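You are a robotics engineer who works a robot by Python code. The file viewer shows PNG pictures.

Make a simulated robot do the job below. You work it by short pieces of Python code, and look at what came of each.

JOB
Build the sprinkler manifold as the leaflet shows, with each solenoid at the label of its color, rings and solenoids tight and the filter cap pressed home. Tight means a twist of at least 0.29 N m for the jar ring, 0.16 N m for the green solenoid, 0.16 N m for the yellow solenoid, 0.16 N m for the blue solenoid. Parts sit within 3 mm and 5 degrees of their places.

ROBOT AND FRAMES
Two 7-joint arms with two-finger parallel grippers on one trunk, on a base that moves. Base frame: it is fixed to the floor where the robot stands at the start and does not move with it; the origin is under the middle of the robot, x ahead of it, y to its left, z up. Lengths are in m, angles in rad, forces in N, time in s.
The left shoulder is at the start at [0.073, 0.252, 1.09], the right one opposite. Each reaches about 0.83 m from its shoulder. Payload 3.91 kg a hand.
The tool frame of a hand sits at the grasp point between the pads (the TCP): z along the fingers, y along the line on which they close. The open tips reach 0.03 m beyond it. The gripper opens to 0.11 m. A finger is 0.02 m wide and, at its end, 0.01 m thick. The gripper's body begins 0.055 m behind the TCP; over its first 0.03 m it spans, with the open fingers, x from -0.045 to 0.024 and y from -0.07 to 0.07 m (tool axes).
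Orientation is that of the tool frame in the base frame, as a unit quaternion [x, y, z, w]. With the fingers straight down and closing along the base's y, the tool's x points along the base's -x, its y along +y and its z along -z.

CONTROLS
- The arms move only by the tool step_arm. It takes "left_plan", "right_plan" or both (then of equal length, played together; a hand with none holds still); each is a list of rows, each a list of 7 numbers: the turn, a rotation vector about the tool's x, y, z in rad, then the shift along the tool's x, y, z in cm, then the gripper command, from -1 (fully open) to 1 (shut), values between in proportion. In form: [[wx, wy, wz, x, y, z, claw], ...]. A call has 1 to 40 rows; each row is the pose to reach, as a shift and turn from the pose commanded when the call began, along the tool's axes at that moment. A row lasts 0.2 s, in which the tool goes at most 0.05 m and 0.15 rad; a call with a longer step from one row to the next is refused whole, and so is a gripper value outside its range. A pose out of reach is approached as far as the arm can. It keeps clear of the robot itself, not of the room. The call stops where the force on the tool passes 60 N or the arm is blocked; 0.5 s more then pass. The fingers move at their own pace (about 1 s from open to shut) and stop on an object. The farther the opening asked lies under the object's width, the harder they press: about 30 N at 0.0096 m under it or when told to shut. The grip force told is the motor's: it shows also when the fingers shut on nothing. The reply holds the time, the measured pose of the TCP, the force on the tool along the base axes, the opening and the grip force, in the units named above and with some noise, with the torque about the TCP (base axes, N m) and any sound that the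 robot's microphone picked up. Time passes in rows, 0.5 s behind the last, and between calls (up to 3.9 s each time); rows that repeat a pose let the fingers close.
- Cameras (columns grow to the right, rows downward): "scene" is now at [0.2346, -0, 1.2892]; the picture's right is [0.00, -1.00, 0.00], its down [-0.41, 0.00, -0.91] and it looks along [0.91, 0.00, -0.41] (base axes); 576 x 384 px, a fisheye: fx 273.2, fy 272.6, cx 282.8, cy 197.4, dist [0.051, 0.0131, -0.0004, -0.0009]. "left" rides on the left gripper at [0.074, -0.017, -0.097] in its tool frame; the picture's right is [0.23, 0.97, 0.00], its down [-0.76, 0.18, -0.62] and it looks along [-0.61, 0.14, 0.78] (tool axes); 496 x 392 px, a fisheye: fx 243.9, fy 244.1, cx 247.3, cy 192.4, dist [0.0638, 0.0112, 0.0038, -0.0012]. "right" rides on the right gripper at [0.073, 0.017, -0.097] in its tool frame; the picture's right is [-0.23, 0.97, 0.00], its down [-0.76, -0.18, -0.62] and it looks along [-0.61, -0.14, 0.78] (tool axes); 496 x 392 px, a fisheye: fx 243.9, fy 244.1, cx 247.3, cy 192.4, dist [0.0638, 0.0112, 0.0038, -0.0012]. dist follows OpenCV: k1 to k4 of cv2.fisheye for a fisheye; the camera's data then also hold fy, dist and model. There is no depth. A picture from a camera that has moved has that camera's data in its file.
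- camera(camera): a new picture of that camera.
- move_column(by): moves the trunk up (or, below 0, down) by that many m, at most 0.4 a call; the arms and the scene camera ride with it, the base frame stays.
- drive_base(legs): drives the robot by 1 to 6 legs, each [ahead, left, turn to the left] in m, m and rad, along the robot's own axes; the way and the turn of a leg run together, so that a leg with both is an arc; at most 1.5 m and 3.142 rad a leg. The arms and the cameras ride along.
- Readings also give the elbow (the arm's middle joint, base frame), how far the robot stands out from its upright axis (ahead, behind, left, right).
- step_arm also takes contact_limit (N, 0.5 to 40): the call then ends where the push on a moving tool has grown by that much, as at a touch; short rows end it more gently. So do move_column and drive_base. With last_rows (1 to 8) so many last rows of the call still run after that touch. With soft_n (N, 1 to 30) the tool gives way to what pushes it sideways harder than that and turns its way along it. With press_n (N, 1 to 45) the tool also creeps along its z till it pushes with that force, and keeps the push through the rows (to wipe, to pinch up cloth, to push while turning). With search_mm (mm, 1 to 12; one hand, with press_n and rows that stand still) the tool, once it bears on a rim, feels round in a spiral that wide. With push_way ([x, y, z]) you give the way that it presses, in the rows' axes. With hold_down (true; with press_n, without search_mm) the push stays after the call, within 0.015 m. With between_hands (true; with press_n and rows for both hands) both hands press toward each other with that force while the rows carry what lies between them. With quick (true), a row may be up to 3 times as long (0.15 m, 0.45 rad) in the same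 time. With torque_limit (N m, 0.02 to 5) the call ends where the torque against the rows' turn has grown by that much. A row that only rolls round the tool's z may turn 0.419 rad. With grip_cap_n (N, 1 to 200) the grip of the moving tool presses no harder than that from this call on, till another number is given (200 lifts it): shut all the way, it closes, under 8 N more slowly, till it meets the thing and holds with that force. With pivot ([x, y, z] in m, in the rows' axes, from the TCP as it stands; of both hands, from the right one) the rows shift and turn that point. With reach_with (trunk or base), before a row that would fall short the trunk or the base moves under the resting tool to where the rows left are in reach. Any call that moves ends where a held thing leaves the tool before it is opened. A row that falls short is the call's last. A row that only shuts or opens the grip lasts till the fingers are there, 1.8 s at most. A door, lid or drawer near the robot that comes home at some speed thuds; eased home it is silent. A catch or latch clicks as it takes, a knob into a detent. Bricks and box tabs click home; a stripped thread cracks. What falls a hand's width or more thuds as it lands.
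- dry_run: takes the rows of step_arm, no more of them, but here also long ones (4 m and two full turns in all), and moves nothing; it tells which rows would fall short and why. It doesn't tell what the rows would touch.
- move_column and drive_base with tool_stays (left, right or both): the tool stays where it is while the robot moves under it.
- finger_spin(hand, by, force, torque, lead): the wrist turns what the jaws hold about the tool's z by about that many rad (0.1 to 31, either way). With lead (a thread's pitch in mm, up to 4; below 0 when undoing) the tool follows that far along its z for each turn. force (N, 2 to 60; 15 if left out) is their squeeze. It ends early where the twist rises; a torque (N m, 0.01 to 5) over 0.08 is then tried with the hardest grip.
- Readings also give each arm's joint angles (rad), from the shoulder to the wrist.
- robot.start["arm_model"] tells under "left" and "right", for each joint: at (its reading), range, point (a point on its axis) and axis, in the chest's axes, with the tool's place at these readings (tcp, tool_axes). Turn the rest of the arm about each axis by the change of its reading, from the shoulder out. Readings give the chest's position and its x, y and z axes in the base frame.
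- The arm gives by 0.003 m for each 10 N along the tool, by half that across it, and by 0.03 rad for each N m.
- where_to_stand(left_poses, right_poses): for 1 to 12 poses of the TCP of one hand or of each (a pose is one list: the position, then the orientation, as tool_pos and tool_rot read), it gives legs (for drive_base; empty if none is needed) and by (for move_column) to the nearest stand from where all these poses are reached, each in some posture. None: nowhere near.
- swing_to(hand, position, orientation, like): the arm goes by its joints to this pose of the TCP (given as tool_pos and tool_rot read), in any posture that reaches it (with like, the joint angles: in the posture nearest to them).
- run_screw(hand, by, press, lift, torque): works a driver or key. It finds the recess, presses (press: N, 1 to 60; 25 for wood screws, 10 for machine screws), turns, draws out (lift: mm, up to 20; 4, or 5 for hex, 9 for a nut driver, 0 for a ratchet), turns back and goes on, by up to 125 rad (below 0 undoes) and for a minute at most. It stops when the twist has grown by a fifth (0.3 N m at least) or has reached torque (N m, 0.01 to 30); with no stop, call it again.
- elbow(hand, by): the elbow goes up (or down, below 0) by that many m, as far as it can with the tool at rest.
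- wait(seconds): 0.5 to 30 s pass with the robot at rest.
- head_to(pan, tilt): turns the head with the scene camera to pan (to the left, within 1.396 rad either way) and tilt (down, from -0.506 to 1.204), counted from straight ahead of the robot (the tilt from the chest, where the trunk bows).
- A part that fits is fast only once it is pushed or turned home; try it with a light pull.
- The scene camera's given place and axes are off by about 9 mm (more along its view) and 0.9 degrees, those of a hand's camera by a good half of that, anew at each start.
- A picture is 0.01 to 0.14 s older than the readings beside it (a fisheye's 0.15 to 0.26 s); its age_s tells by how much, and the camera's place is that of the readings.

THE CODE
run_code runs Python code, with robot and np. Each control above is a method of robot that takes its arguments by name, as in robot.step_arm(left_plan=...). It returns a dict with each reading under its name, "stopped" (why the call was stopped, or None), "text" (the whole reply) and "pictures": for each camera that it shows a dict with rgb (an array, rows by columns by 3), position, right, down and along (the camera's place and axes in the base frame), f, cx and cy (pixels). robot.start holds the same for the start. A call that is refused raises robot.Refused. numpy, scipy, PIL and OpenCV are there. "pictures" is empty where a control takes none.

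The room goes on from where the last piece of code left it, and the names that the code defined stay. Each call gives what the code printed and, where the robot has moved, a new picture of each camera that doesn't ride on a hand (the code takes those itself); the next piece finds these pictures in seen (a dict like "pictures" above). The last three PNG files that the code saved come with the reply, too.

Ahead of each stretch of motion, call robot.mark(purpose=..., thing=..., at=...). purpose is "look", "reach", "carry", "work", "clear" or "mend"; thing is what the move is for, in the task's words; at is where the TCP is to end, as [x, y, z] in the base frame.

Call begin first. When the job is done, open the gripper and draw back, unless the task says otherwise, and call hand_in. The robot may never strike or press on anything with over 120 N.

Request:
begin()

```text
The code runs in /workdir/runs/start0.
t: 0.0
left_tool_pos: [0.4943, 0.1448, 1.1768]
left_tool_rot: [0.001, 1.0, 0.0, 0.0]
left_ft_force: [1.2, 0.5, -0.2]
left_torque: [0.01, -0.02, 0.02]
left_grip_width: 0.1098
left_gripper_force: 0.0
left_joint angles: [2.599, 0.485, -1.44, 1.466, 1.998, -1.957, 1.094]
left_elbow: [0.3407, 0.383, 1.2384]
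right_tool_pos: [0.3174, -0.1829, 1.1856]
right_tool_rot: [0.0, 1.0, 0.0, 0.0]
right_ft_force: [0.1, -0.1, -0.6]
right_torque: [-0.02, 0.04, -0.01]
right_grip_width: 0.1098
right_gripper_force: 0.1
right_joint angles: [2.592, 0.726, -1.117, 2.058, -0.813, 2.011, -1.545]
right_elbow: [0.3015, -0.4525, 1.2285]
trunk travel left (down, up): [-0.354, 0.16]
robot x, y, heading: [0.0004, -0.0003, 0.001]
stands out: [0.544, 0.305, 0.452, 0.527]
chest position: [0.055, 0.0002, 1.1004]
chest axes: [[0.8619, 0.0, -0.507], [0.0, 1.0, 0.0], [0.507, 0.0, 0.8619]]
head pan, tilt: [0.0, 0.422]
at 0 s; pictures: scene
```

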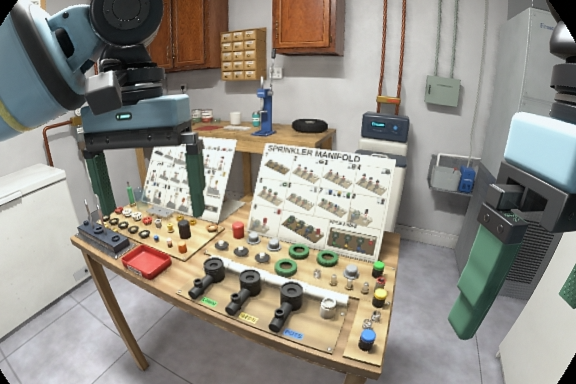

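```python
from PIL import Image
import cv2, json
s=robot.start
print(s.keys())
for k,v in s.items():
    if k not in('pictures','text'): print(k,v)
p=s['pictures']['scene']
print({k:v for k,v in p.items() if k!='rgb'})
im=Image.fromarray(p['rgb'])
im.crop((170,130,420,384)).resize((1250,1270),Image.LANCZOS).save('a.png')
im.crop((50,130,270,300)).resize((1100,850),Image.LANCZOS).save('b.png')
```

```text
dict_keys(['stopped', 'text', 't', 'left_tool_pos', 'left_tool_rot', 'left_ft_force', 'left_torque', 'left_grip_width', 'left_gripper_force', 'left_joint angles', 'left_elbow', 'right_tool_pos', 'right_tool_rot', 'right_ft_force', 'right_torque', 'right_grip_width', 'right_gripper_force', 'right_joint angles', 'right_elbow', 'trunk travel left (down, up)', 'robot x, y, heading', 'stands out', 'chest position', 'chest axes', 'head pan, tilt', 'pictures', 'arm_model'])
stopped None
t 0.0
left_tool_pos [0.4943, 0.1448, 1.1768]
left_tool_rot [0.001, 1.0, 0.0, 0.0]
left_ft_force [1.2, 0.5, -0.2]
left_torque [0.01, -0.02, 0.02]
left_grip_width 0.1098
left_gripper_force 0.0
left_joint angles [2.599, 0.485, -1.44, 1.466, 1.998, -1.957, 1.094]
left_elbow [0.3407, 0.383, 1.2384]
right_tool_pos [0.3174, -0.1829, 1.1856]
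right_tool_rot [0.0, 1.0, 0.0, 0.0]
right_ft_force [0.1, -0.1, -0.6]
right_torque [-0.02, 0.04, -0.01]
right_grip_width 0.1098
right_gripper_force 0.1
right_joint angles [2.592, 0.726, -1.117, 2.058, -0.813, 2.011, -1.545]
right_elbow [0.3015, -0.4525, 1.2285]
trunk travel left (down, up) [-0.354, 0.16]
robot x, y, heading [0.0004, -0.0003, 0.001]
stands out [0.544, 0.305, 0.452, 0.527]
chest position [0.055, 0.0002, 1.1004]
chest axes [[0.8619, 0.0, -0.507], [0.0, 1.0, 0.0], [0.507, 0.0, 0.8619]]
head pan, tilt [0.0, 0.422]
arm_model {'left': {'at': [2.5988, 0.48555, -1.44059, 1.4659, 1.99805, -1.95704, 1.0945], 'range': [[-1.15192, 2.96706], [-0.40143, 2.56563], [-2.56563, 2.56563], [0.03491, 2.51327], [-2.86234, 2.86234], [-2.00713, 2.00713], [-3.00197, 3.00197]], 'point': [[0.02, 0.182, 0.0], [0.02, 0.252, 0.0], [0.0656, 0.2986, 0.0756], [0.1759, 0.381, 0.2659], [0.2063, 0.3168, 0.3401], [0.2429, 0.1448, 0.453], [0.2708, 0.1448, 0.4055]], 'axis': [[0.0, -1.0, 0.0], [-0.8562, 0.0, 0.5166], [-0.4569, -0.4667, -0.7573], [0.8803, -0.1148, -0.4603], [-0.1751, 0.8232, -0.5401], [-0.766, -0.4585, -0.4505], [-0.507, 0.0001, 0.862]], 'slides': [False, False, False, False, False, False, False], 'tcp': [0.3392, 0.1448, 0.2892], 'tool_axes': [[-0.862, 0.0, -0.507], [0.0, 1.0, -0.0001], [0.507, -0.0001, -0.862]]}, 'right': {'at': [2.59129, 0.72693, -1.11771, 2.05809, -0.81297, 2.00975, -1.54409], 'range': [[-1.15192, 2.96706], [-0.40143, 2.56563], [-2.56563, 2.56563], [0.03491, 2.51327], [-2.86234, 2.86234], [-2.00713, 2.00713], [-3.00197, 3.00197]], 'point': [[0.02, -0.182, 0.0], [0.02, -0.252, 0.0], [0.059, -0.3183, 0.0636], [0.1482, -0.453, 0.2341], [0.1345, -0.3722, 0.2962], [0.085, -0.1832, 0.3701], [0.1129, -0.1832, 0.3227]], 'axis': [[0.0, -1.0, 0.0], [0.8524, 0.0, -0.5229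], [0.3908, -0.6645, 0.6369], [-0.9185, -0.3271, 0.2222], [-0.2366, 0.9048, 0.354], [-0.8615, -0.0269, -0.5071], [0.5073, 0.0, -0.8618]], 'slides': [False, False, False, False, False, False, False], 'tcp': [0.1814, -0.1832, 0.2064], 'tool_axes': [[-0.8618, -0.0002, -0.5073], [-0.0002, 1.0, -0.0001], [0.5073, 0.0, -0.8618]]}}
{'position': array([ 0.2346, -0.    ,  1.2892]), 'right': array([ 0., -1.,  0.]), 'down': array([-0.4104,  0.    , -0.9119]), 'along': array([ 0.9119,  0.    , -0.4104]), 'f': 273.2, 'cx': 282.8, 'cy': 197.4, 'fy': 272.6, 'dist': array([ 0.051 ,  0.0131, -0.0004, -0.0009]), 'model': 'fisheye', 'age_s': 0.189}
at 0 s; pictures: a.png, b.png
```

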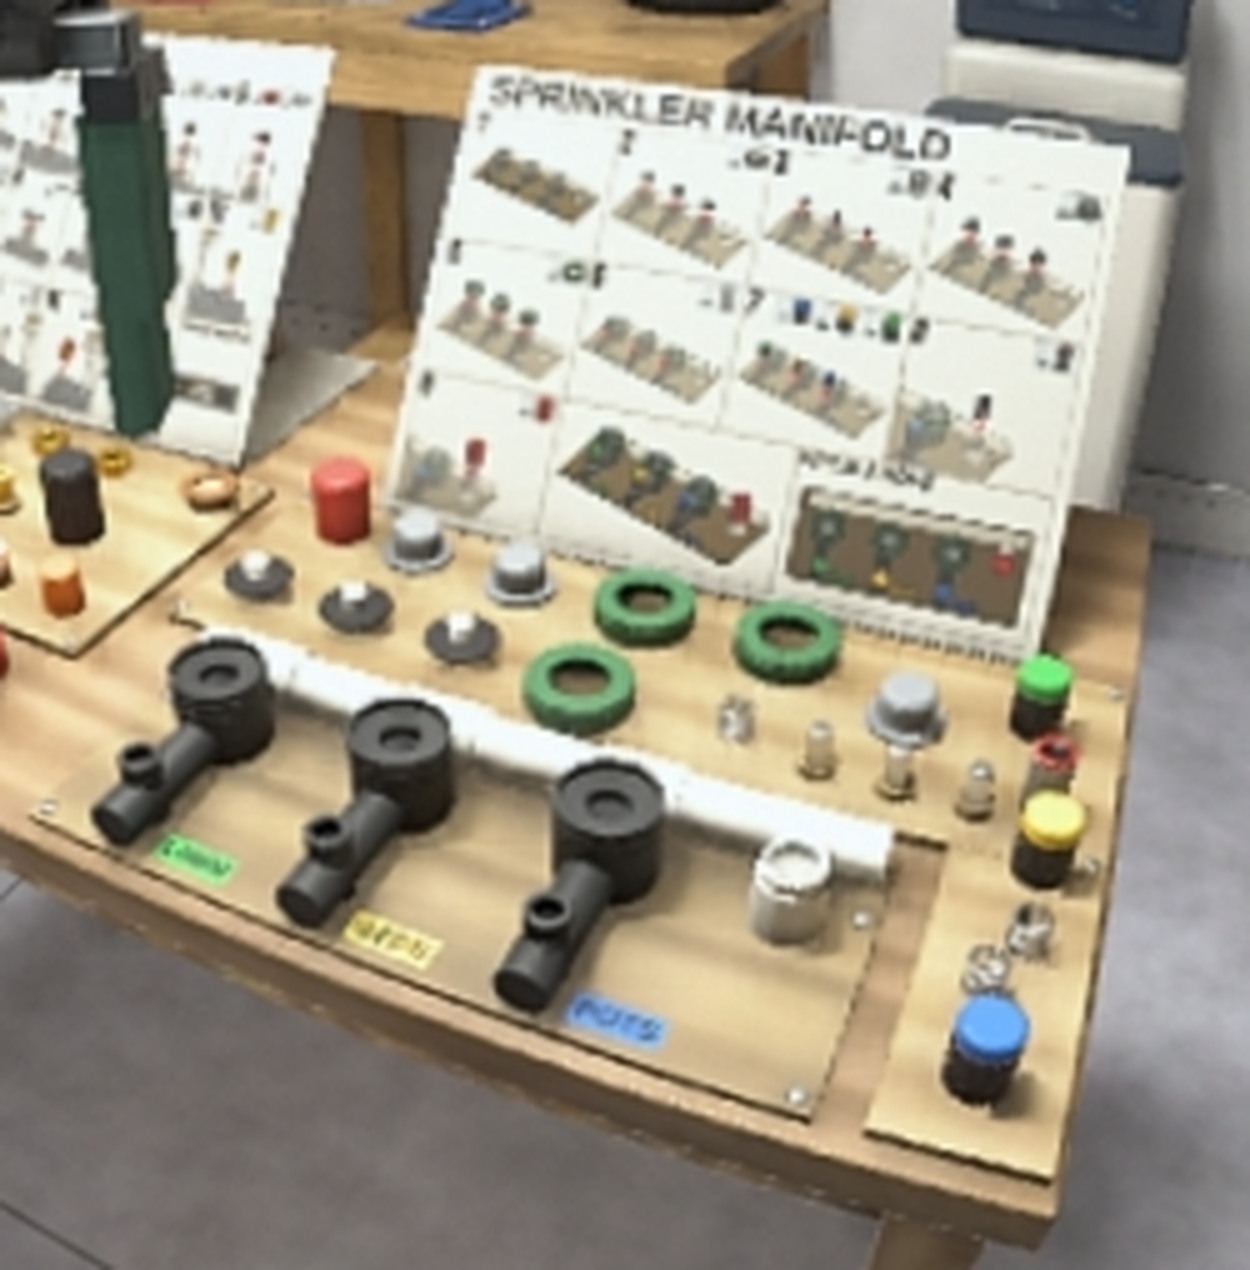

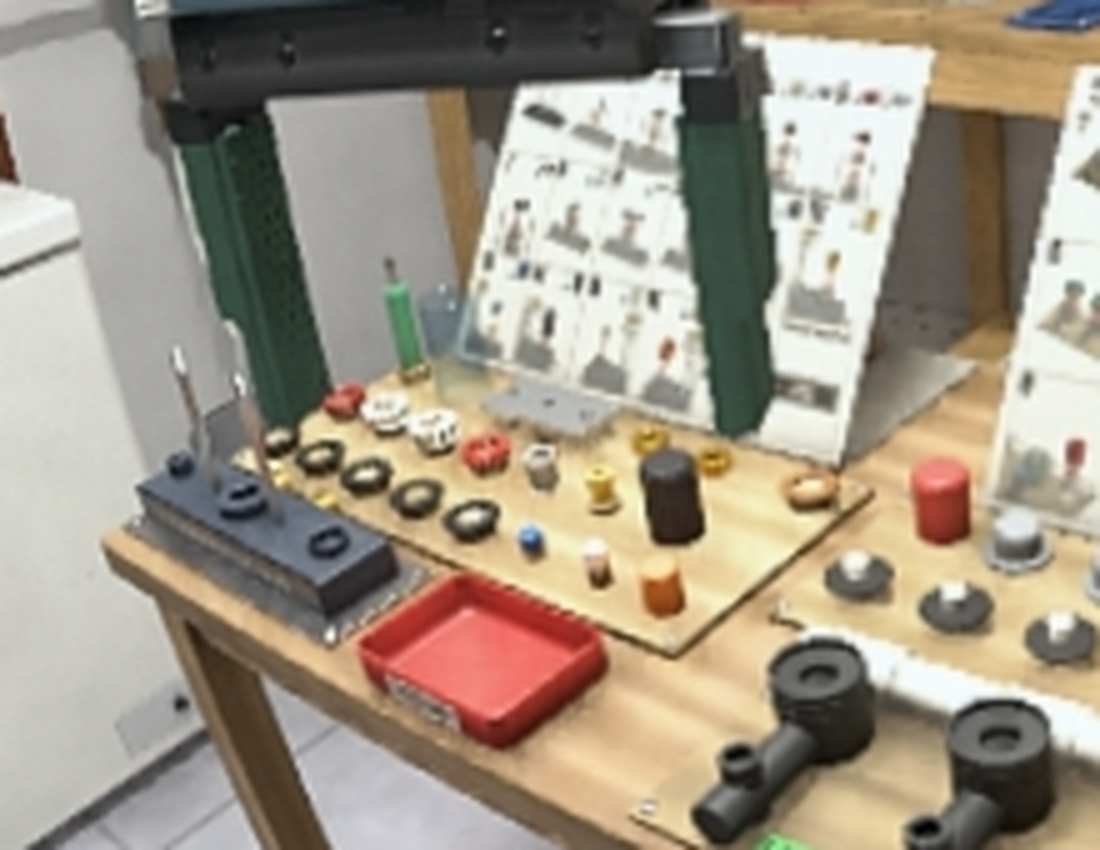

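```python
def cam(c):
    r=robot.camera(camera=c)
    return r['pictures'][c]
L=cam('left');R=cam('right')
Image.fromarray(L['rgb']).resize((992,784),Image.LANCZOS).save('a.png')
Image.fromarray(R['rgb']).resize((992,784),Image.LANCZOS).save('b.png')
for p in (L,R): print({k:v for k,v in p.items() if k!='rgb'})
import os;print(os.listdir('.'))
print([m for m in dir(robot) if not m.startswith('_')])
```

```text
{'position': array([0.4208, 0.1273, 1.2746]), 'right': array([-2.281e-01,  9.736e-01, -5.000e-04]), 'down': array([0.7615, 0.1788, 0.6229]), 'along': array([ 0.6066,  0.1417, -0.7822]), 'f': 243.9, 'cx': 247.3, 'cy': 192.4, 'fy': 244.1, 'dist': array([ 0.0638,  0.0112,  0.0038, -0.0012]), 'model': 'fisheye', 'age_s': 0.219}
{'position': array([ 0.2438, -0.1663,  1.284 ]), 'right': array([ 2.276e-01,  9.738e-01, -1.000e-04]), 'down': array([ 0.7611, -0.1779,  0.6239]), 'along': array([ 0.6075, -0.1421, -0.7815]), 'f': 243.9, 'cx': 247.3, 'cy': 192.4, 'fy': 244.1, 'dist': array([ 0.0638,  0.0112,  0.0038, -0.0012]), 'model': 'fisheye', 'age_s': 0.211}
['now.json', '.link', '.new', 'a.png', '.mark', '.shown', 'printed.txt', 'pics', 'b.png']
['Refused', 'start']
at 0 s; pictures: a.png, b.png
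```

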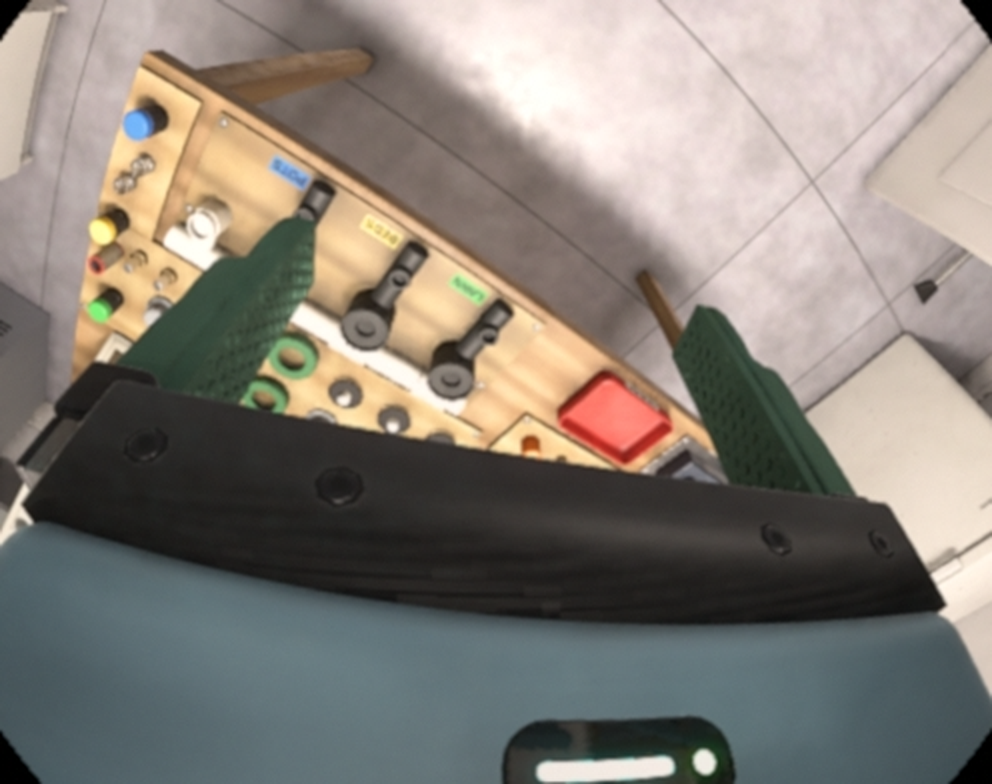

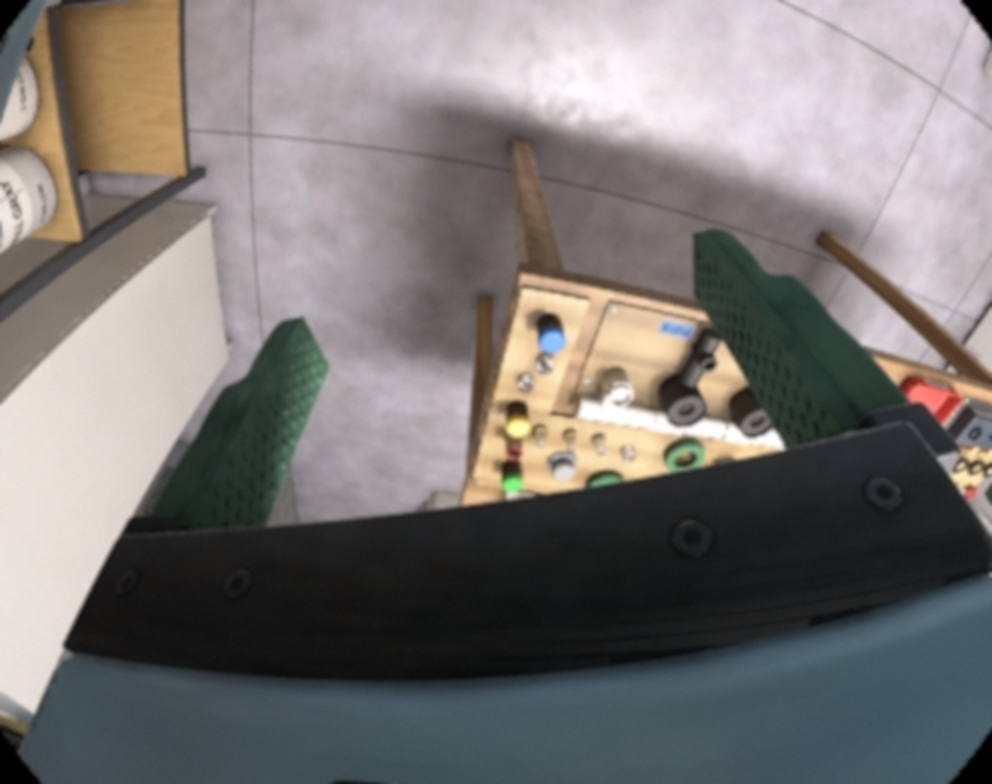

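```python
from scipy.spatial.transform import Rotation as Rot
from scipy.optimize import least_squares
np.set_printoptions(precision=4,suppress=True,linewidth=160)
def KD(p):
    return np.array([[p['f'],0,p['cx']],[0,p['fy'],p['cy']],[0,0,1.]]),np.array(p['dist'],float).reshape(4,1)
def RM(p): return np.stack([p['right'],p['down'],p['along']],1)
def ray(p,u,v):
    x=(u-p['cx'])/p['f'];y=(v-p['cy'])/p['fy'];rd=np.hypot(x,y);k=p['dist']
    th=rd
    for i in range(20):
        f=th*(1+k[0]*th**2+k[1]*th**4+k[2]*th**6+k[3]*th**8)-rd
        df=1+3*k[0]*th**2+5*k[1]*th**4+7*k[2]*th**6+9*k[3]*th**8
        th-=f/df
    s=np.sin(th)/rd if rd>1e-9 else 1
    d=RM(p)@np.array([x*s,y*s,np.cos(th)])
    return d/np.linalg.norm(d)
def proj(p,X):
    X=np.asarray(X,float)
    c=(X-p['position'])@RM(p)
    r=np.hypot(c[...,0],c[...,1]);th=np.arctan2(r,c[...,2]);k=p['dist']
    td=th*(1+k[0]*th**2+k[1]*th**4+k[2]*th**6+k[3]*th**8)
    s=td/np.maximum(r,1e-12)
    return np.stack([p['f']*c[...,0]*s+p['cx'],p['fy']*c[...,1]*s+p['cy']],-1)
def onz(p,u,v,z):
    d=ray(p,u,v);return p['position']+d*(z-p['position'][2])/d[2]
def tri(obs):
    A=np.zeros((3,3));b=np.zeros(3)
    for p,u,v in obs:
        d=ray(p,u,v);M=np.eye(3)-np.outer(d,d);A+=M;b+=M@p['position']
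    X=np.linalg.solve(A,b)
    return X,[np.round(proj(p,X)-[u,v],1) for p,u,v in obs]
S=robot.start['pictures']['scene']
S0,L0,R0=S,L,R
def sc(x,y): return (170+x/5-.5,130+y/5-.5)
def h(x,y): return (x/2-.5,y/2-.5)
pts={'blue':(sc(990,1025),h(139,124),h(551,339)),
'yellow':(sc(1052,817),h(103,230),h(517,425)),
'green':(sc(1044,672),h(98,309),h(512,483)),
'corner':(sc(1055,1210),h(147,54),h(521,270)),
'screw':(sc(797,1095),h(224,123),h(615,311)),
'filter':(sc(793,860),h(203,225),h(618,392))}
for k,(a,b,c) in pts.items():
    print(k,tri([(S,*a),(L,*b),(R,*c)]))
print(tri([(S,*sc(400,735)),(L,*h(366,328)),(R,*h(753,417))]))
print(tri([(S,*sc(215,672)),(L,*h(451,380))]))
print(tri([(S,*sc(608,800)),(R,*h(685,407))]))
print(tri([(S,*sc(47,808)),(L,*h(538,327))]))
```

```text
blue (array([ 0.523 , -0.1628,  0.8798]), [array([7.2, 6.4]), array([0.7, 3. ]), array([5.7, 3.3])])
yellow (array([ 0.6298, -0.2188,  0.8796]), [array([7.1, 4.9]), array([1.3, 2.4]), array([5.3, 2.6])])
green (array([ 0.723 , -0.2435,  0.8849]), [array([7. , 4.1]), array([1.6, 2.2]), array([5.1, 2.2])])
corner (array([ 0.4655, -0.1809,  0.8388]), [array([6.5, 7.6]), array([0.6, 1.9]), array([5.3, 5.1])])
screw (array([ 0.5218, -0.0935,  0.8495]), [array([5.7, 5.4]), array([0.9, 2.3]), array([4.4, 2.7])])
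filter (array([ 0.6101, -0.1016,  0.8797]), [array([6. , 6.4]), array([1. , 2.3]), array([4.9, 3.7])])
(array([0.6875, 0.0636, 0.8822]), [array([4.2, 5.4]), array([1.1, 1.5]), array([3.6, 3.2])])
(array([0.6922, 0.1502, 0.927 ]), [array([ 0.4, -0.3]), array([ 0.5, -0.3])])
(array([ 0.6852, -0.0204,  0.8468]), [array([0.8, 4.8]), array([1.4, 4.2])])
(array([0.6447, 0.221 , 0.8853]), [array([ 0.3, -0.1]), array([ 0.3, -0.1])])
at 0 s; pictures: none, as the robot has not moved
```

```python
def ortho(p,z,x0,x1,y0,y1,res=0.001,yaw=0,org=(0,0),grid=0.05):
    # picture: up = +x', left = +y'
    xs=np.arange(x1,x0,-res);ys=np.arange(y1,y0,-res)
    Xp,Yp=np.meshgrid(xs,ys,indexing='ij')
    c,s=np.cos(yaw),np.sin(yaw)
    P=np.stack([org[0]+c*Xp-s*Yp,org[1]+s*Xp+c*Yp,np.full_like(Xp,z)],-1)
    uv=proj(p,P).astype(np.float32)
    im=cv2.remap(p['rgb'],uv[...,0],uv[...,1],cv2.INTER_CUBIC)
    im=np.ascontiguousarray(im)
    if grid:
        for gx in np.arange(np.ceil(x0/grid),x1/grid):
            r=int(round((x1-gx*grid)/res));cv2.line(im,(0,r),(12,r),(255,0,0),1);cv2.putText(im,'%.2f'%(gx*grid),(14,r+4),0,0.4,(255,0,0),1)
        for gy in np.arange(np.ceil(y0/grid),y1/grid):
            r=int(round((y1-gy*grid)/res));cv2.line(im,(r,0),(r,12),(255,0,0),1);cv2.putText(im,'%.2f'%(gy*grid),(r-16,24),0,0.4,(255,0,0),1)
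    return im
def save(im,n): Image.fromarray(im).save(n)
save(ortho(S,0.84,0.4,1.05,-0.1,0.75,0.0008,yaw=-0.38),'a.png')
save(ortho(L,0.84,0.4,1.05,-0.1,0.75,0.0008,yaw=-0.38),'b.png')
```

```text
at 0 s; pictures: a.png, b.png
```

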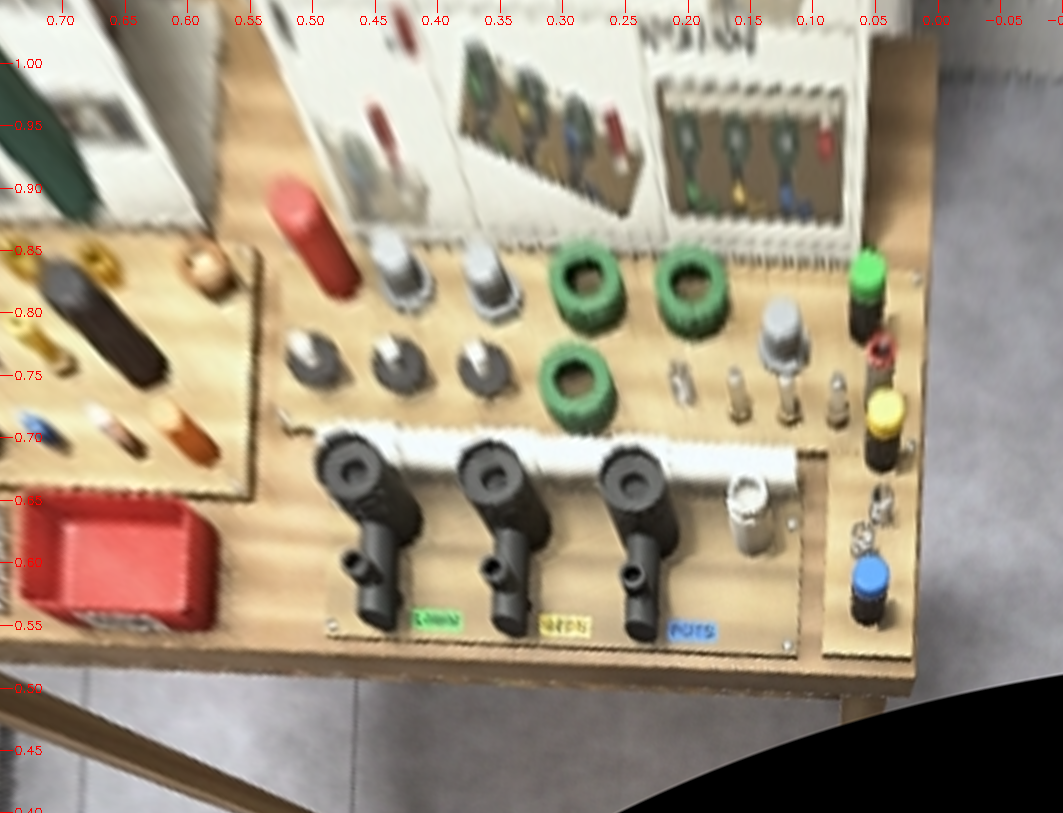

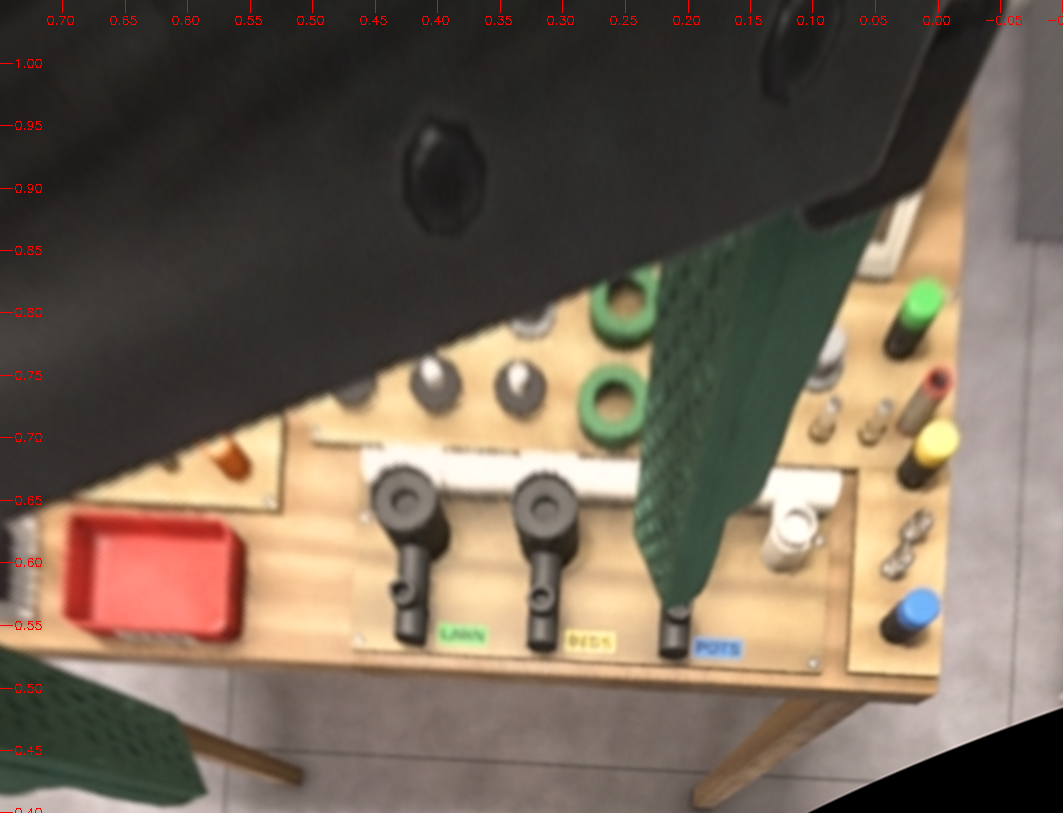

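```python
def Rdown(yaw):  # fingers straight down, hand turned by yaw about base z
    return Rot.from_euler('z',yaw)*Rot.from_quat([0,1,0,0])
def W(xp,yp,z,yaw=-0.38):
    c,s=np.cos(yaw),np.sin(yaw);return [c*xp-s*yp,s*xp+c*yp,z]
q=list(Rdown(-0.428).as_quat())
lp=[W(.81,.46,.88)+q,W(.81,.34,.87)+q,W(.8,.18,.87)+q,W(.61,.2,.92)+q,W(.61,.42,.92)+q,W(.6,.13,.95)+q]
rp=[W(.78,.03,.88)+q,W(.55,.03,.88)+q,W(.57,.42,.9)+q,W(.61,.42,.92)+q,W(.8,.27,.87)+q]
r=robot.where_to_stand(left_poses=lp,right_poses=rp);print(r['text'])
AM=robot.start['arm_model']
def fk(side,q,full=False):
    m=AM[side];Rc=np.eye(3);t=np.zeros(3);pts=[]
    for i in range(7):
        a=np.array(m['axis'][i]);a=a/np.linalg.norm(a);p=np.array(m['point'][i])
        pts.append(Rc@p+t)
        Ri=Rot.from_rotvec(a*(q[i]-m['at'][i])).as_matrix()
        t=Rc@(p-Ri@p)+t;Rc=Rc@Ri
    T=Rc@np.array(m['tcp'])+t;A=Rc@np.array(m['tool_axes']).T
    return (T,A,pts) if full else (T,A)
C=np.array(robot.start['chest axes']).T;cp=np.array(robot.start['chest position'])
for sd in('left','right'):
    T,A,pts=fk(sd,robot.start[sd+'_joint angles'],True);print(C@T+cp,C@A,[C@p+cp for p in pts])
```

```text
legs: [[0.375, 0.15, 0.0], [0.0, 0.0, -0.524]]
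by: 0.1
[0.4939 0.1447 1.1779] [[-1.      0.0012  0.0005]
 [ 0.0013  1.     -0.0003]
 [-0.0005 -0.0002 -1.    ]] [array([0.0722, 0.1822, 1.0903]), array([0.0722, 0.2522, 1.0903]), array([0.1499, 0.2988, 1.1323]), array([0.3414, 0.381 , 1.2405]), array([0.4052, 0.3168, 1.2891]), array([0.4938, 0.1447, 1.3679]), array([0.4938, 0.1447, 1.3128])]
[ 0.3158 -0.183   1.1866] [[-1.     -0.0021  0.0015]
 [-0.0021  1.     -0.0012]
 [-0.0015 -0.0011 -1.    ]] [array([ 0.0722, -0.1818,  1.0903]), array([ 0.0722, -0.2518,  1.0903]), array([ 0.1381, -0.318 ,  1.1254]), array([ 0.3015, -0.4526,  1.2273]), array([ 0.321 , -0.3717,  1.2878]), array([ 0.3155, -0.1828,  1.3766]), array([ 0.3156, -0.1828,  1.3216])]
at 0 s; pictures: scene
```

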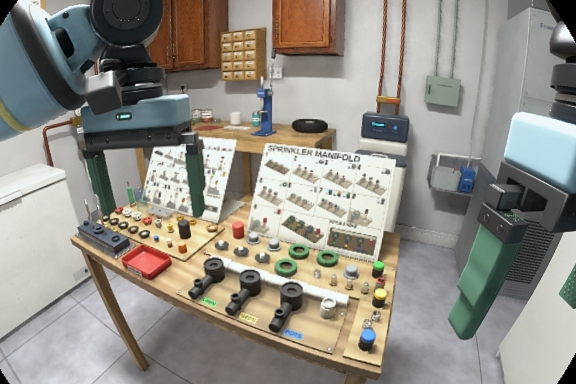

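```python
def toT(P,yaw=-0.38):
    c,s=np.cos(yaw),np.sin(yaw);return np.array([c*P[0]+s*P[1],-s*P[0]+c*P[1],P[2]])
for u in (0,124,248,372,495): print(u,onz(R,u,0,0),onz(R,u,0,0.3))
print('leg FR',toT(onz(R,*h(519,143),0)),toT(onz(L,*h(370,62),0)))
print('leg FL',toT(onz(R,*h(822,238),0)),toT(onz(L,*h(641,272),0)))
save(ortho(R,0.0,-0.1,1.2,-0.8,1.2,0.002,yaw=0,grid=0.2),'a.png')
```

```text
0 [-0.427  -1.4424  0.    ] [-0.2702 -1.1443  0.3   ]
124 [-0.0498 -0.709   0.    ] [ 0.0188 -0.5822  0.3   ]
248 [ 0.1397 -0.1388  0.    ] [ 0.164  -0.1452  0.3   ]
372 [0.2216 0.4576 0.    ] [0.2268 0.3118 0.3   ]
495 [0.2079 1.2779 0.    ] [0.2163 0.9405 0.3   ]
leg FR [0.5153 0.0303 0.    ] [0.5355 0.0399 0.    ]
leg FL [0.5779 0.9931 0.    ] [ 0.5863  0.9597 -0.    ]
at 0 s; pictures: a.png
```

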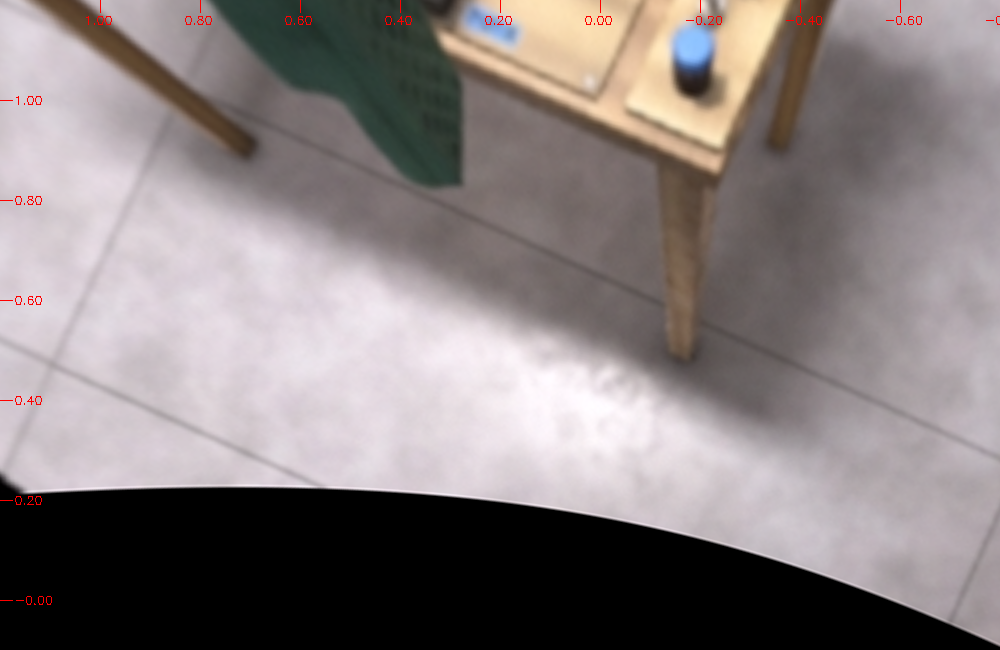

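```python
robot.mark(purpose='look',thing='sprinkler manifold and its parts',at=[0.494,0.145,1.177])
r=robot.head_to(pan=0,tilt=0.92);print(r['text'])
```

```text
t: 1.0
left_tool_pos: [0.4943, 0.1448, 1.1768]
left_tool_rot: [0.001, 1.0, 0.0, 0.0]
left_ft_force: [0.4, 0.2, 0.3]
left_torque: [0.0, 0.0, 0.01]
left_grip_width: 0.1098
left_gripper_force: 0.1
left_joint angles: [2.599, 0.485, -1.44, 1.466, 1.998, -1.957, 1.094]
left_elbow: [0.3407, 0.383, 1.2384]
right_tool_pos: [0.3174, -0.1829, 1.1856]
right_tool_rot: [0.0, 1.0, 0.0, 0.0]
right_ft_force: [-0.4, -0.1, -0.4]
right_torque: [-0.03, 0.01, 0.01]
right_grip_width: 0.1098
right_gripper_force: 0.0
right_joint angles: [2.592, 0.728, -1.117, 2.058, -0.813, 2.011, -1.545]
right_elbow: [0.3015, -0.4525, 1.2285]
trunk travel left (down, up): [-0.354, 0.16]
robot x, y, heading: [0.0004, -0.0003, 0.001]
stands out: [0.544, 0.305, 0.452, 0.527]
chest position: [0.055, 0.0002, 1.1004]
chest axes: [[0.8619, 0.0, -0.507], [0.0, 1.0, 0.0], [0.507, 0.0, 0.8619]]
head pan, tilt: [0.0, 0.422]
cut short: leg 1
at 1 s; pictures: scene
```

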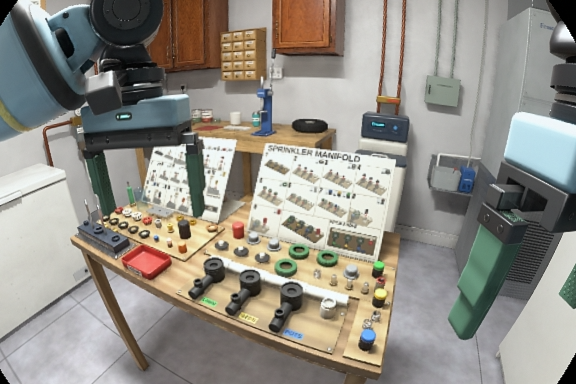

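```python
print({k:v for k,v in r.items() if k not in('pictures','text')})
print({k:v for k,v in seen['scene'].items() if k!='rgb'})
```

```text
{'stopped': None, 't': 1.0, 'left_tool_pos': [0.4943, 0.1448, 1.1768], 'left_tool_rot': [0.001, 1.0, 0.0, 0.0], 'left_ft_force': [0.4, 0.2, 0.3], 'left_torque': [0.0, 0.0, 0.01], 'left_grip_width': 0.1098, 'left_gripper_force': 0.1, 'left_joint angles': [2.599, 0.485, -1.44, 1.466, 1.998, -1.957, 1.094], 'left_elbow': [0.3407, 0.383, 1.2384], 'right_tool_pos': [0.3174, -0.1829, 1.1856], 'right_tool_rot': [0.0, 1.0, 0.0, 0.0], 'right_ft_force': [-0.4, -0.1, -0.4], 'right_torque': [-0.03, 0.01, 0.01], 'right_grip_width': 0.1098, 'right_gripper_force': 0.0, 'right_joint angles': [2.592, 0.728, -1.117, 2.058, -0.813, 2.011, -1.545], 'right_elbow': [0.3015, -0.4525, 1.2285], 'trunk travel left (down, up)': [-0.354, 0.16], 'robot x, y, heading': [0.0004, -0.0003, 0.001], 'stands out': [0.544, 0.305, 0.452, 0.527], 'chest position': [0.055, 0.0002, 1.1004], 'chest axes': [[0.8619, 0.0, -0.507], [0.0, 1.0, 0.0], [0.507, 0.0, 0.8619]], 'head pan, tilt': [0.0, 0.422], 'cut short': 'leg 1'}
{'position': array([ 0.2346, -0.    ,  1.2892]), 'right': array([ 0., -1.,  0.]), 'down': array([-0.4104,  0.    , -0.9119]), 'along': array([ 0.9119,  0.    , -0.4104]), 'f': 273.2, 'cx': 282.8, 'cy': 197.4, 'fy': 272.6, 'dist': array([ 0.051 ,  0.0131, -0.0004, -0.0009]), 'model': 'fisheye', 'age_s': 0.188}
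at 1 s; pictures: none, as the robot has not moved
```

```python
th=-0.428
M=np.array([[np.sin(th),-(1-np.cos(th))],[1-np.cos(th),np.sin(th)]])/th
v=np.linalg.solve(M,[0.2915,0.1636]);print(v)
robot.mark(purpose='reach',thing='stand in front of the sprinkler manifold',at=[0.801,0.09,1.177])
r=robot.drive_base(legs=[[float(v[0]),float(v[1]),th]]);print(r['text'])
```

```text
[0.252  0.2235]
t: 3.7
left_tool_pos: [0.7989, 0.0867, 1.1771]
left_tool_rot: [0.214, 0.977, 0.0, 0.0]
left_ft_force: [-0.9, 0.5, 0.7]
left_torque: [-0.03, -0.04, -0.01]
left_grip_width: 0.1098
left_gripper_force: 0.0
left_joint angles: [2.599, 0.485, -1.44, 1.466, 1.998, -1.957, 1.094]
left_elbow: [0.7596, 0.3641, 1.2405]
right_tool_pos: [0.499, -0.1354, 1.1864]
right_tool_rot: [0.214, 0.977, 0.0, 0.001]
right_ft_force: [-0.1, 0.3, 0.0]
right_torque: [0.02, -0.01, 0.02]
right_grip_width: 0.1098
right_gripper_force: 0.1
right_joint angles: [2.592, 0.726, -1.117, 2.058, -0.813, 2.011, -1.545]
right_elbow: [0.3714, -0.3733, 1.2268]
trunk travel left (down, up): [-0.354, 0.16]
robot x, y, heading: [0.2871, 0.164, -0.432]
stands out: [0.543, 0.306, 0.452, 0.527]
chest position: [0.3395, 0.1389, 1.101]
chest axes: [[0.7828, -0.3616, -0.5064], [0.4194, 0.9078, 0.0001], [0.4596, -0.2125, 0.8623]]
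head pan, tilt: [0.0, 0.422]
at 4 s; pictures: scene
```

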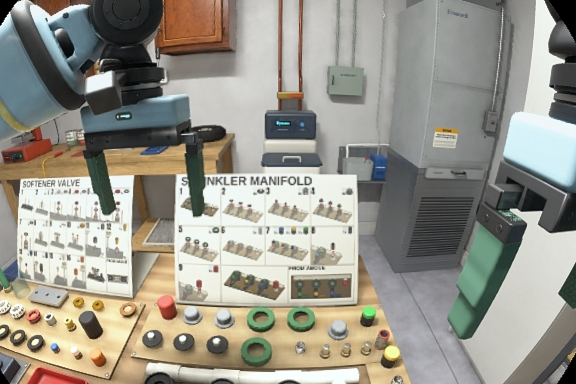

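```python
def camavg(c,n=4):
    ps=[cam(c) for i in range(n)]
    p=dict(ps[-1]);p['rgb']=np.clip(np.mean([q['rgb'].astype(np.float32) for q in ps],0)+.5,0,255).astype(np.uint8)
    for k in('position','right','down','along'): p[k]=np.mean([q[k] for q in ps],0)
    return p
def crop(p,x0,y0,x1,y1,k,n=None):
    im=Image.fromarray(p['rgb']).crop((x0,y0,x1,y1)).resize(((x1-x0)*k,(y1-y0)*k),Image.BICUBIC)
    if n: im.save(n)
    return im
S1=camavg('scene',6);L1=camavg('left',3);R1=camavg('right',3)
crop(S1,170,168,365,310,7,'a.png');crop(L1,0,0,496,280,3,'b.png');crop(R1,0,0,496,280,3,'c.png')
```

```text
at 4 s; pictures: a.png, b.png, c.png
```

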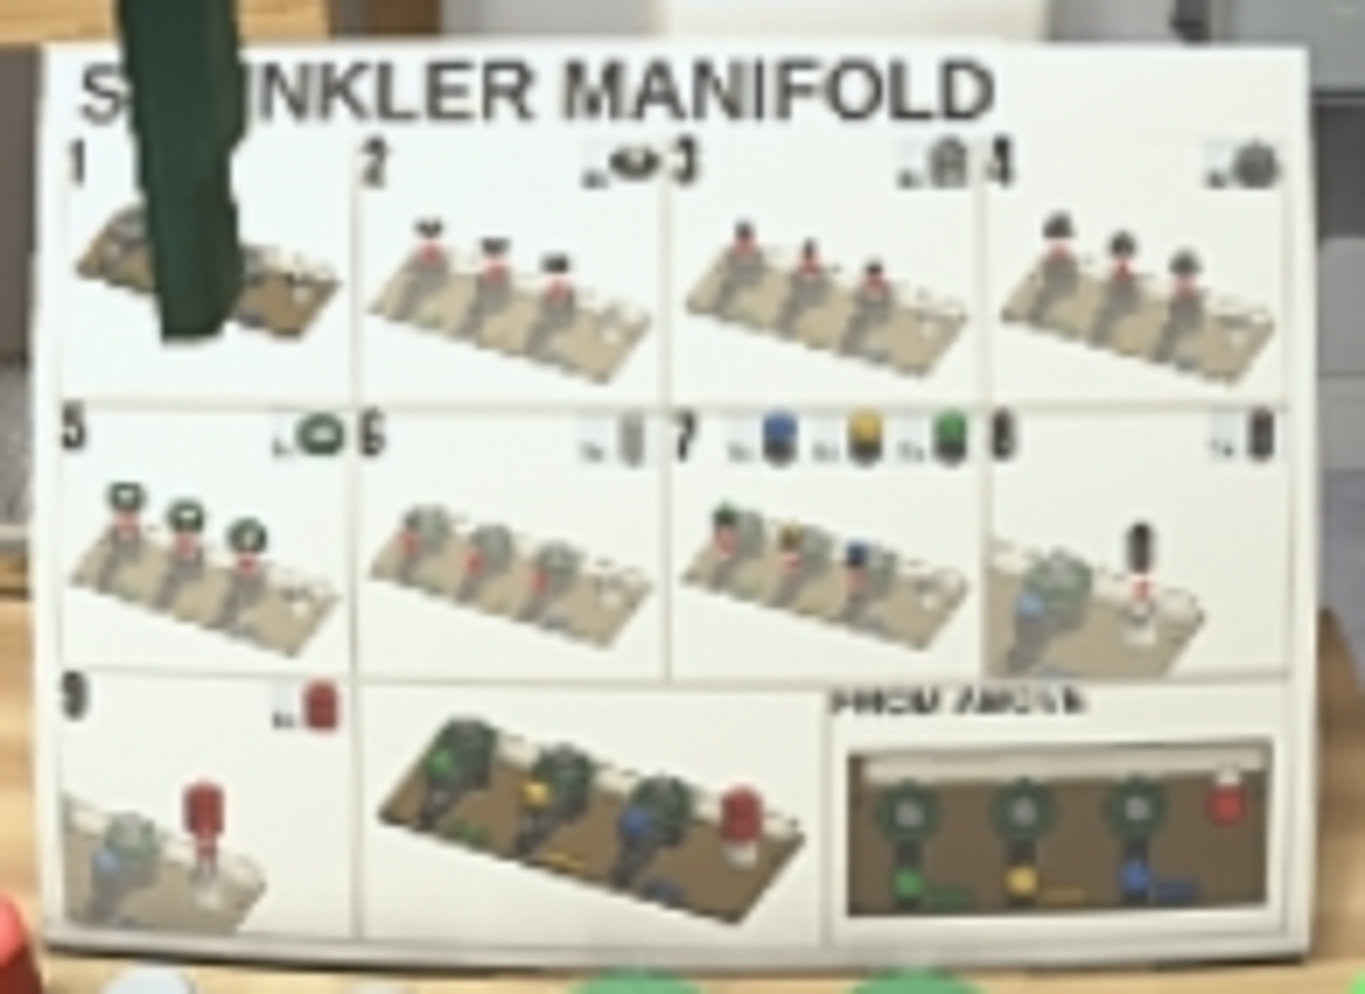

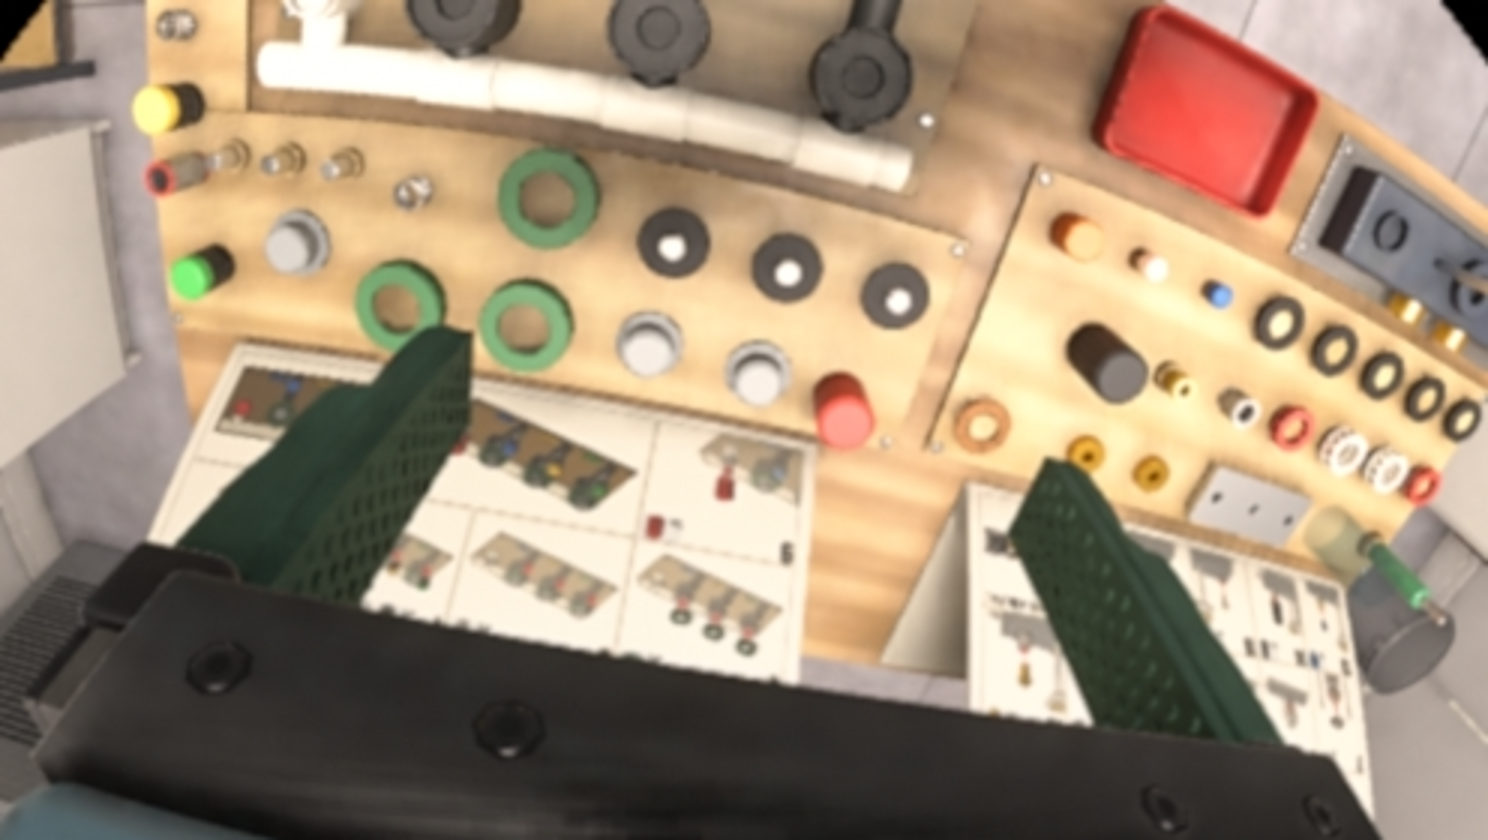

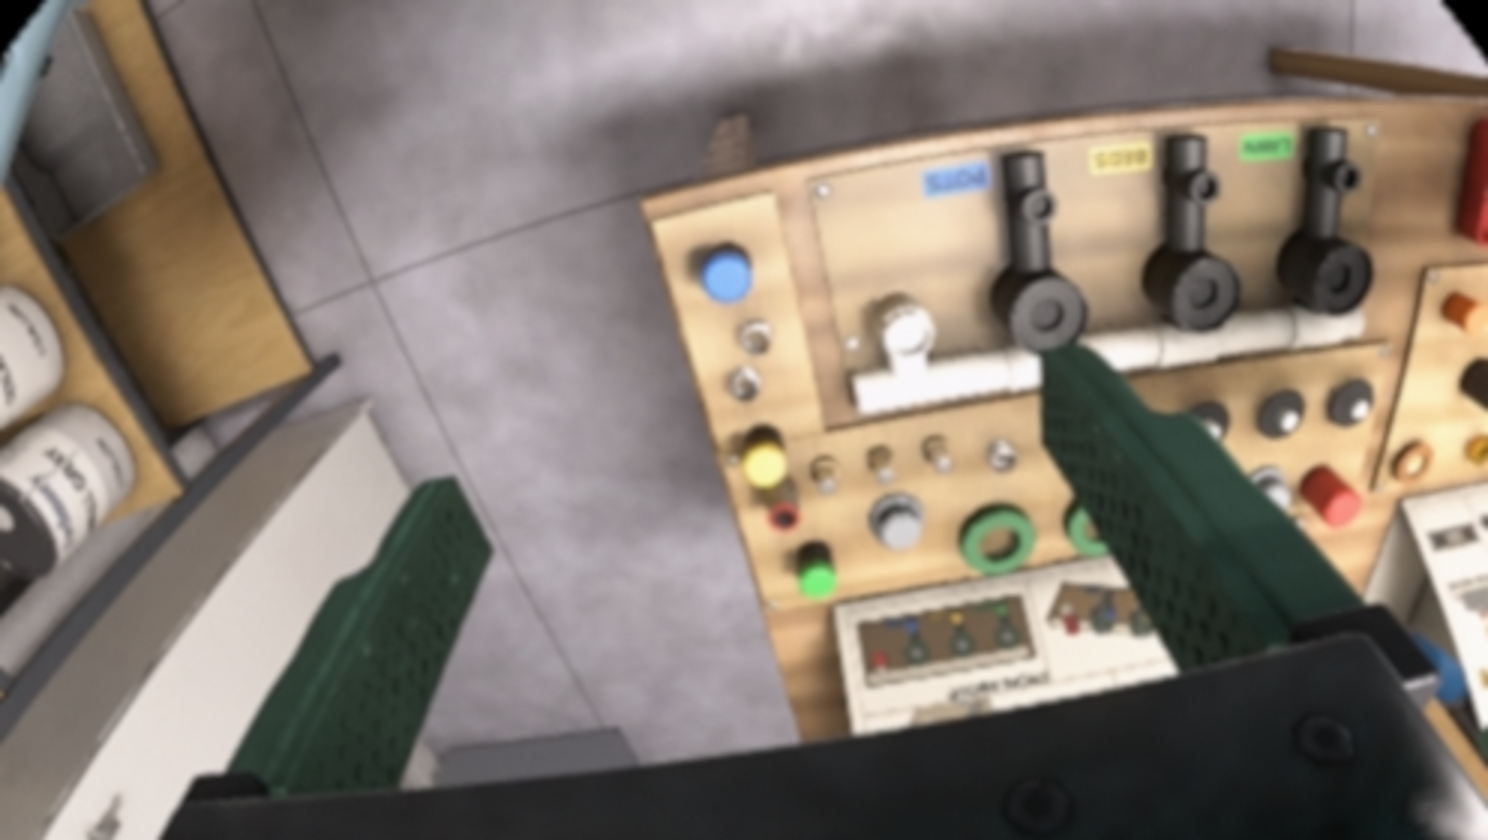

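```python
crop(S1,120,285,420,384,5,'a.png');crop(L0,20,20,300,240,5,'b.png');crop(R0,220,120,496,260,5,'c.png')
```

```text
at 4 s; pictures: a.png, b.png, c.png
```

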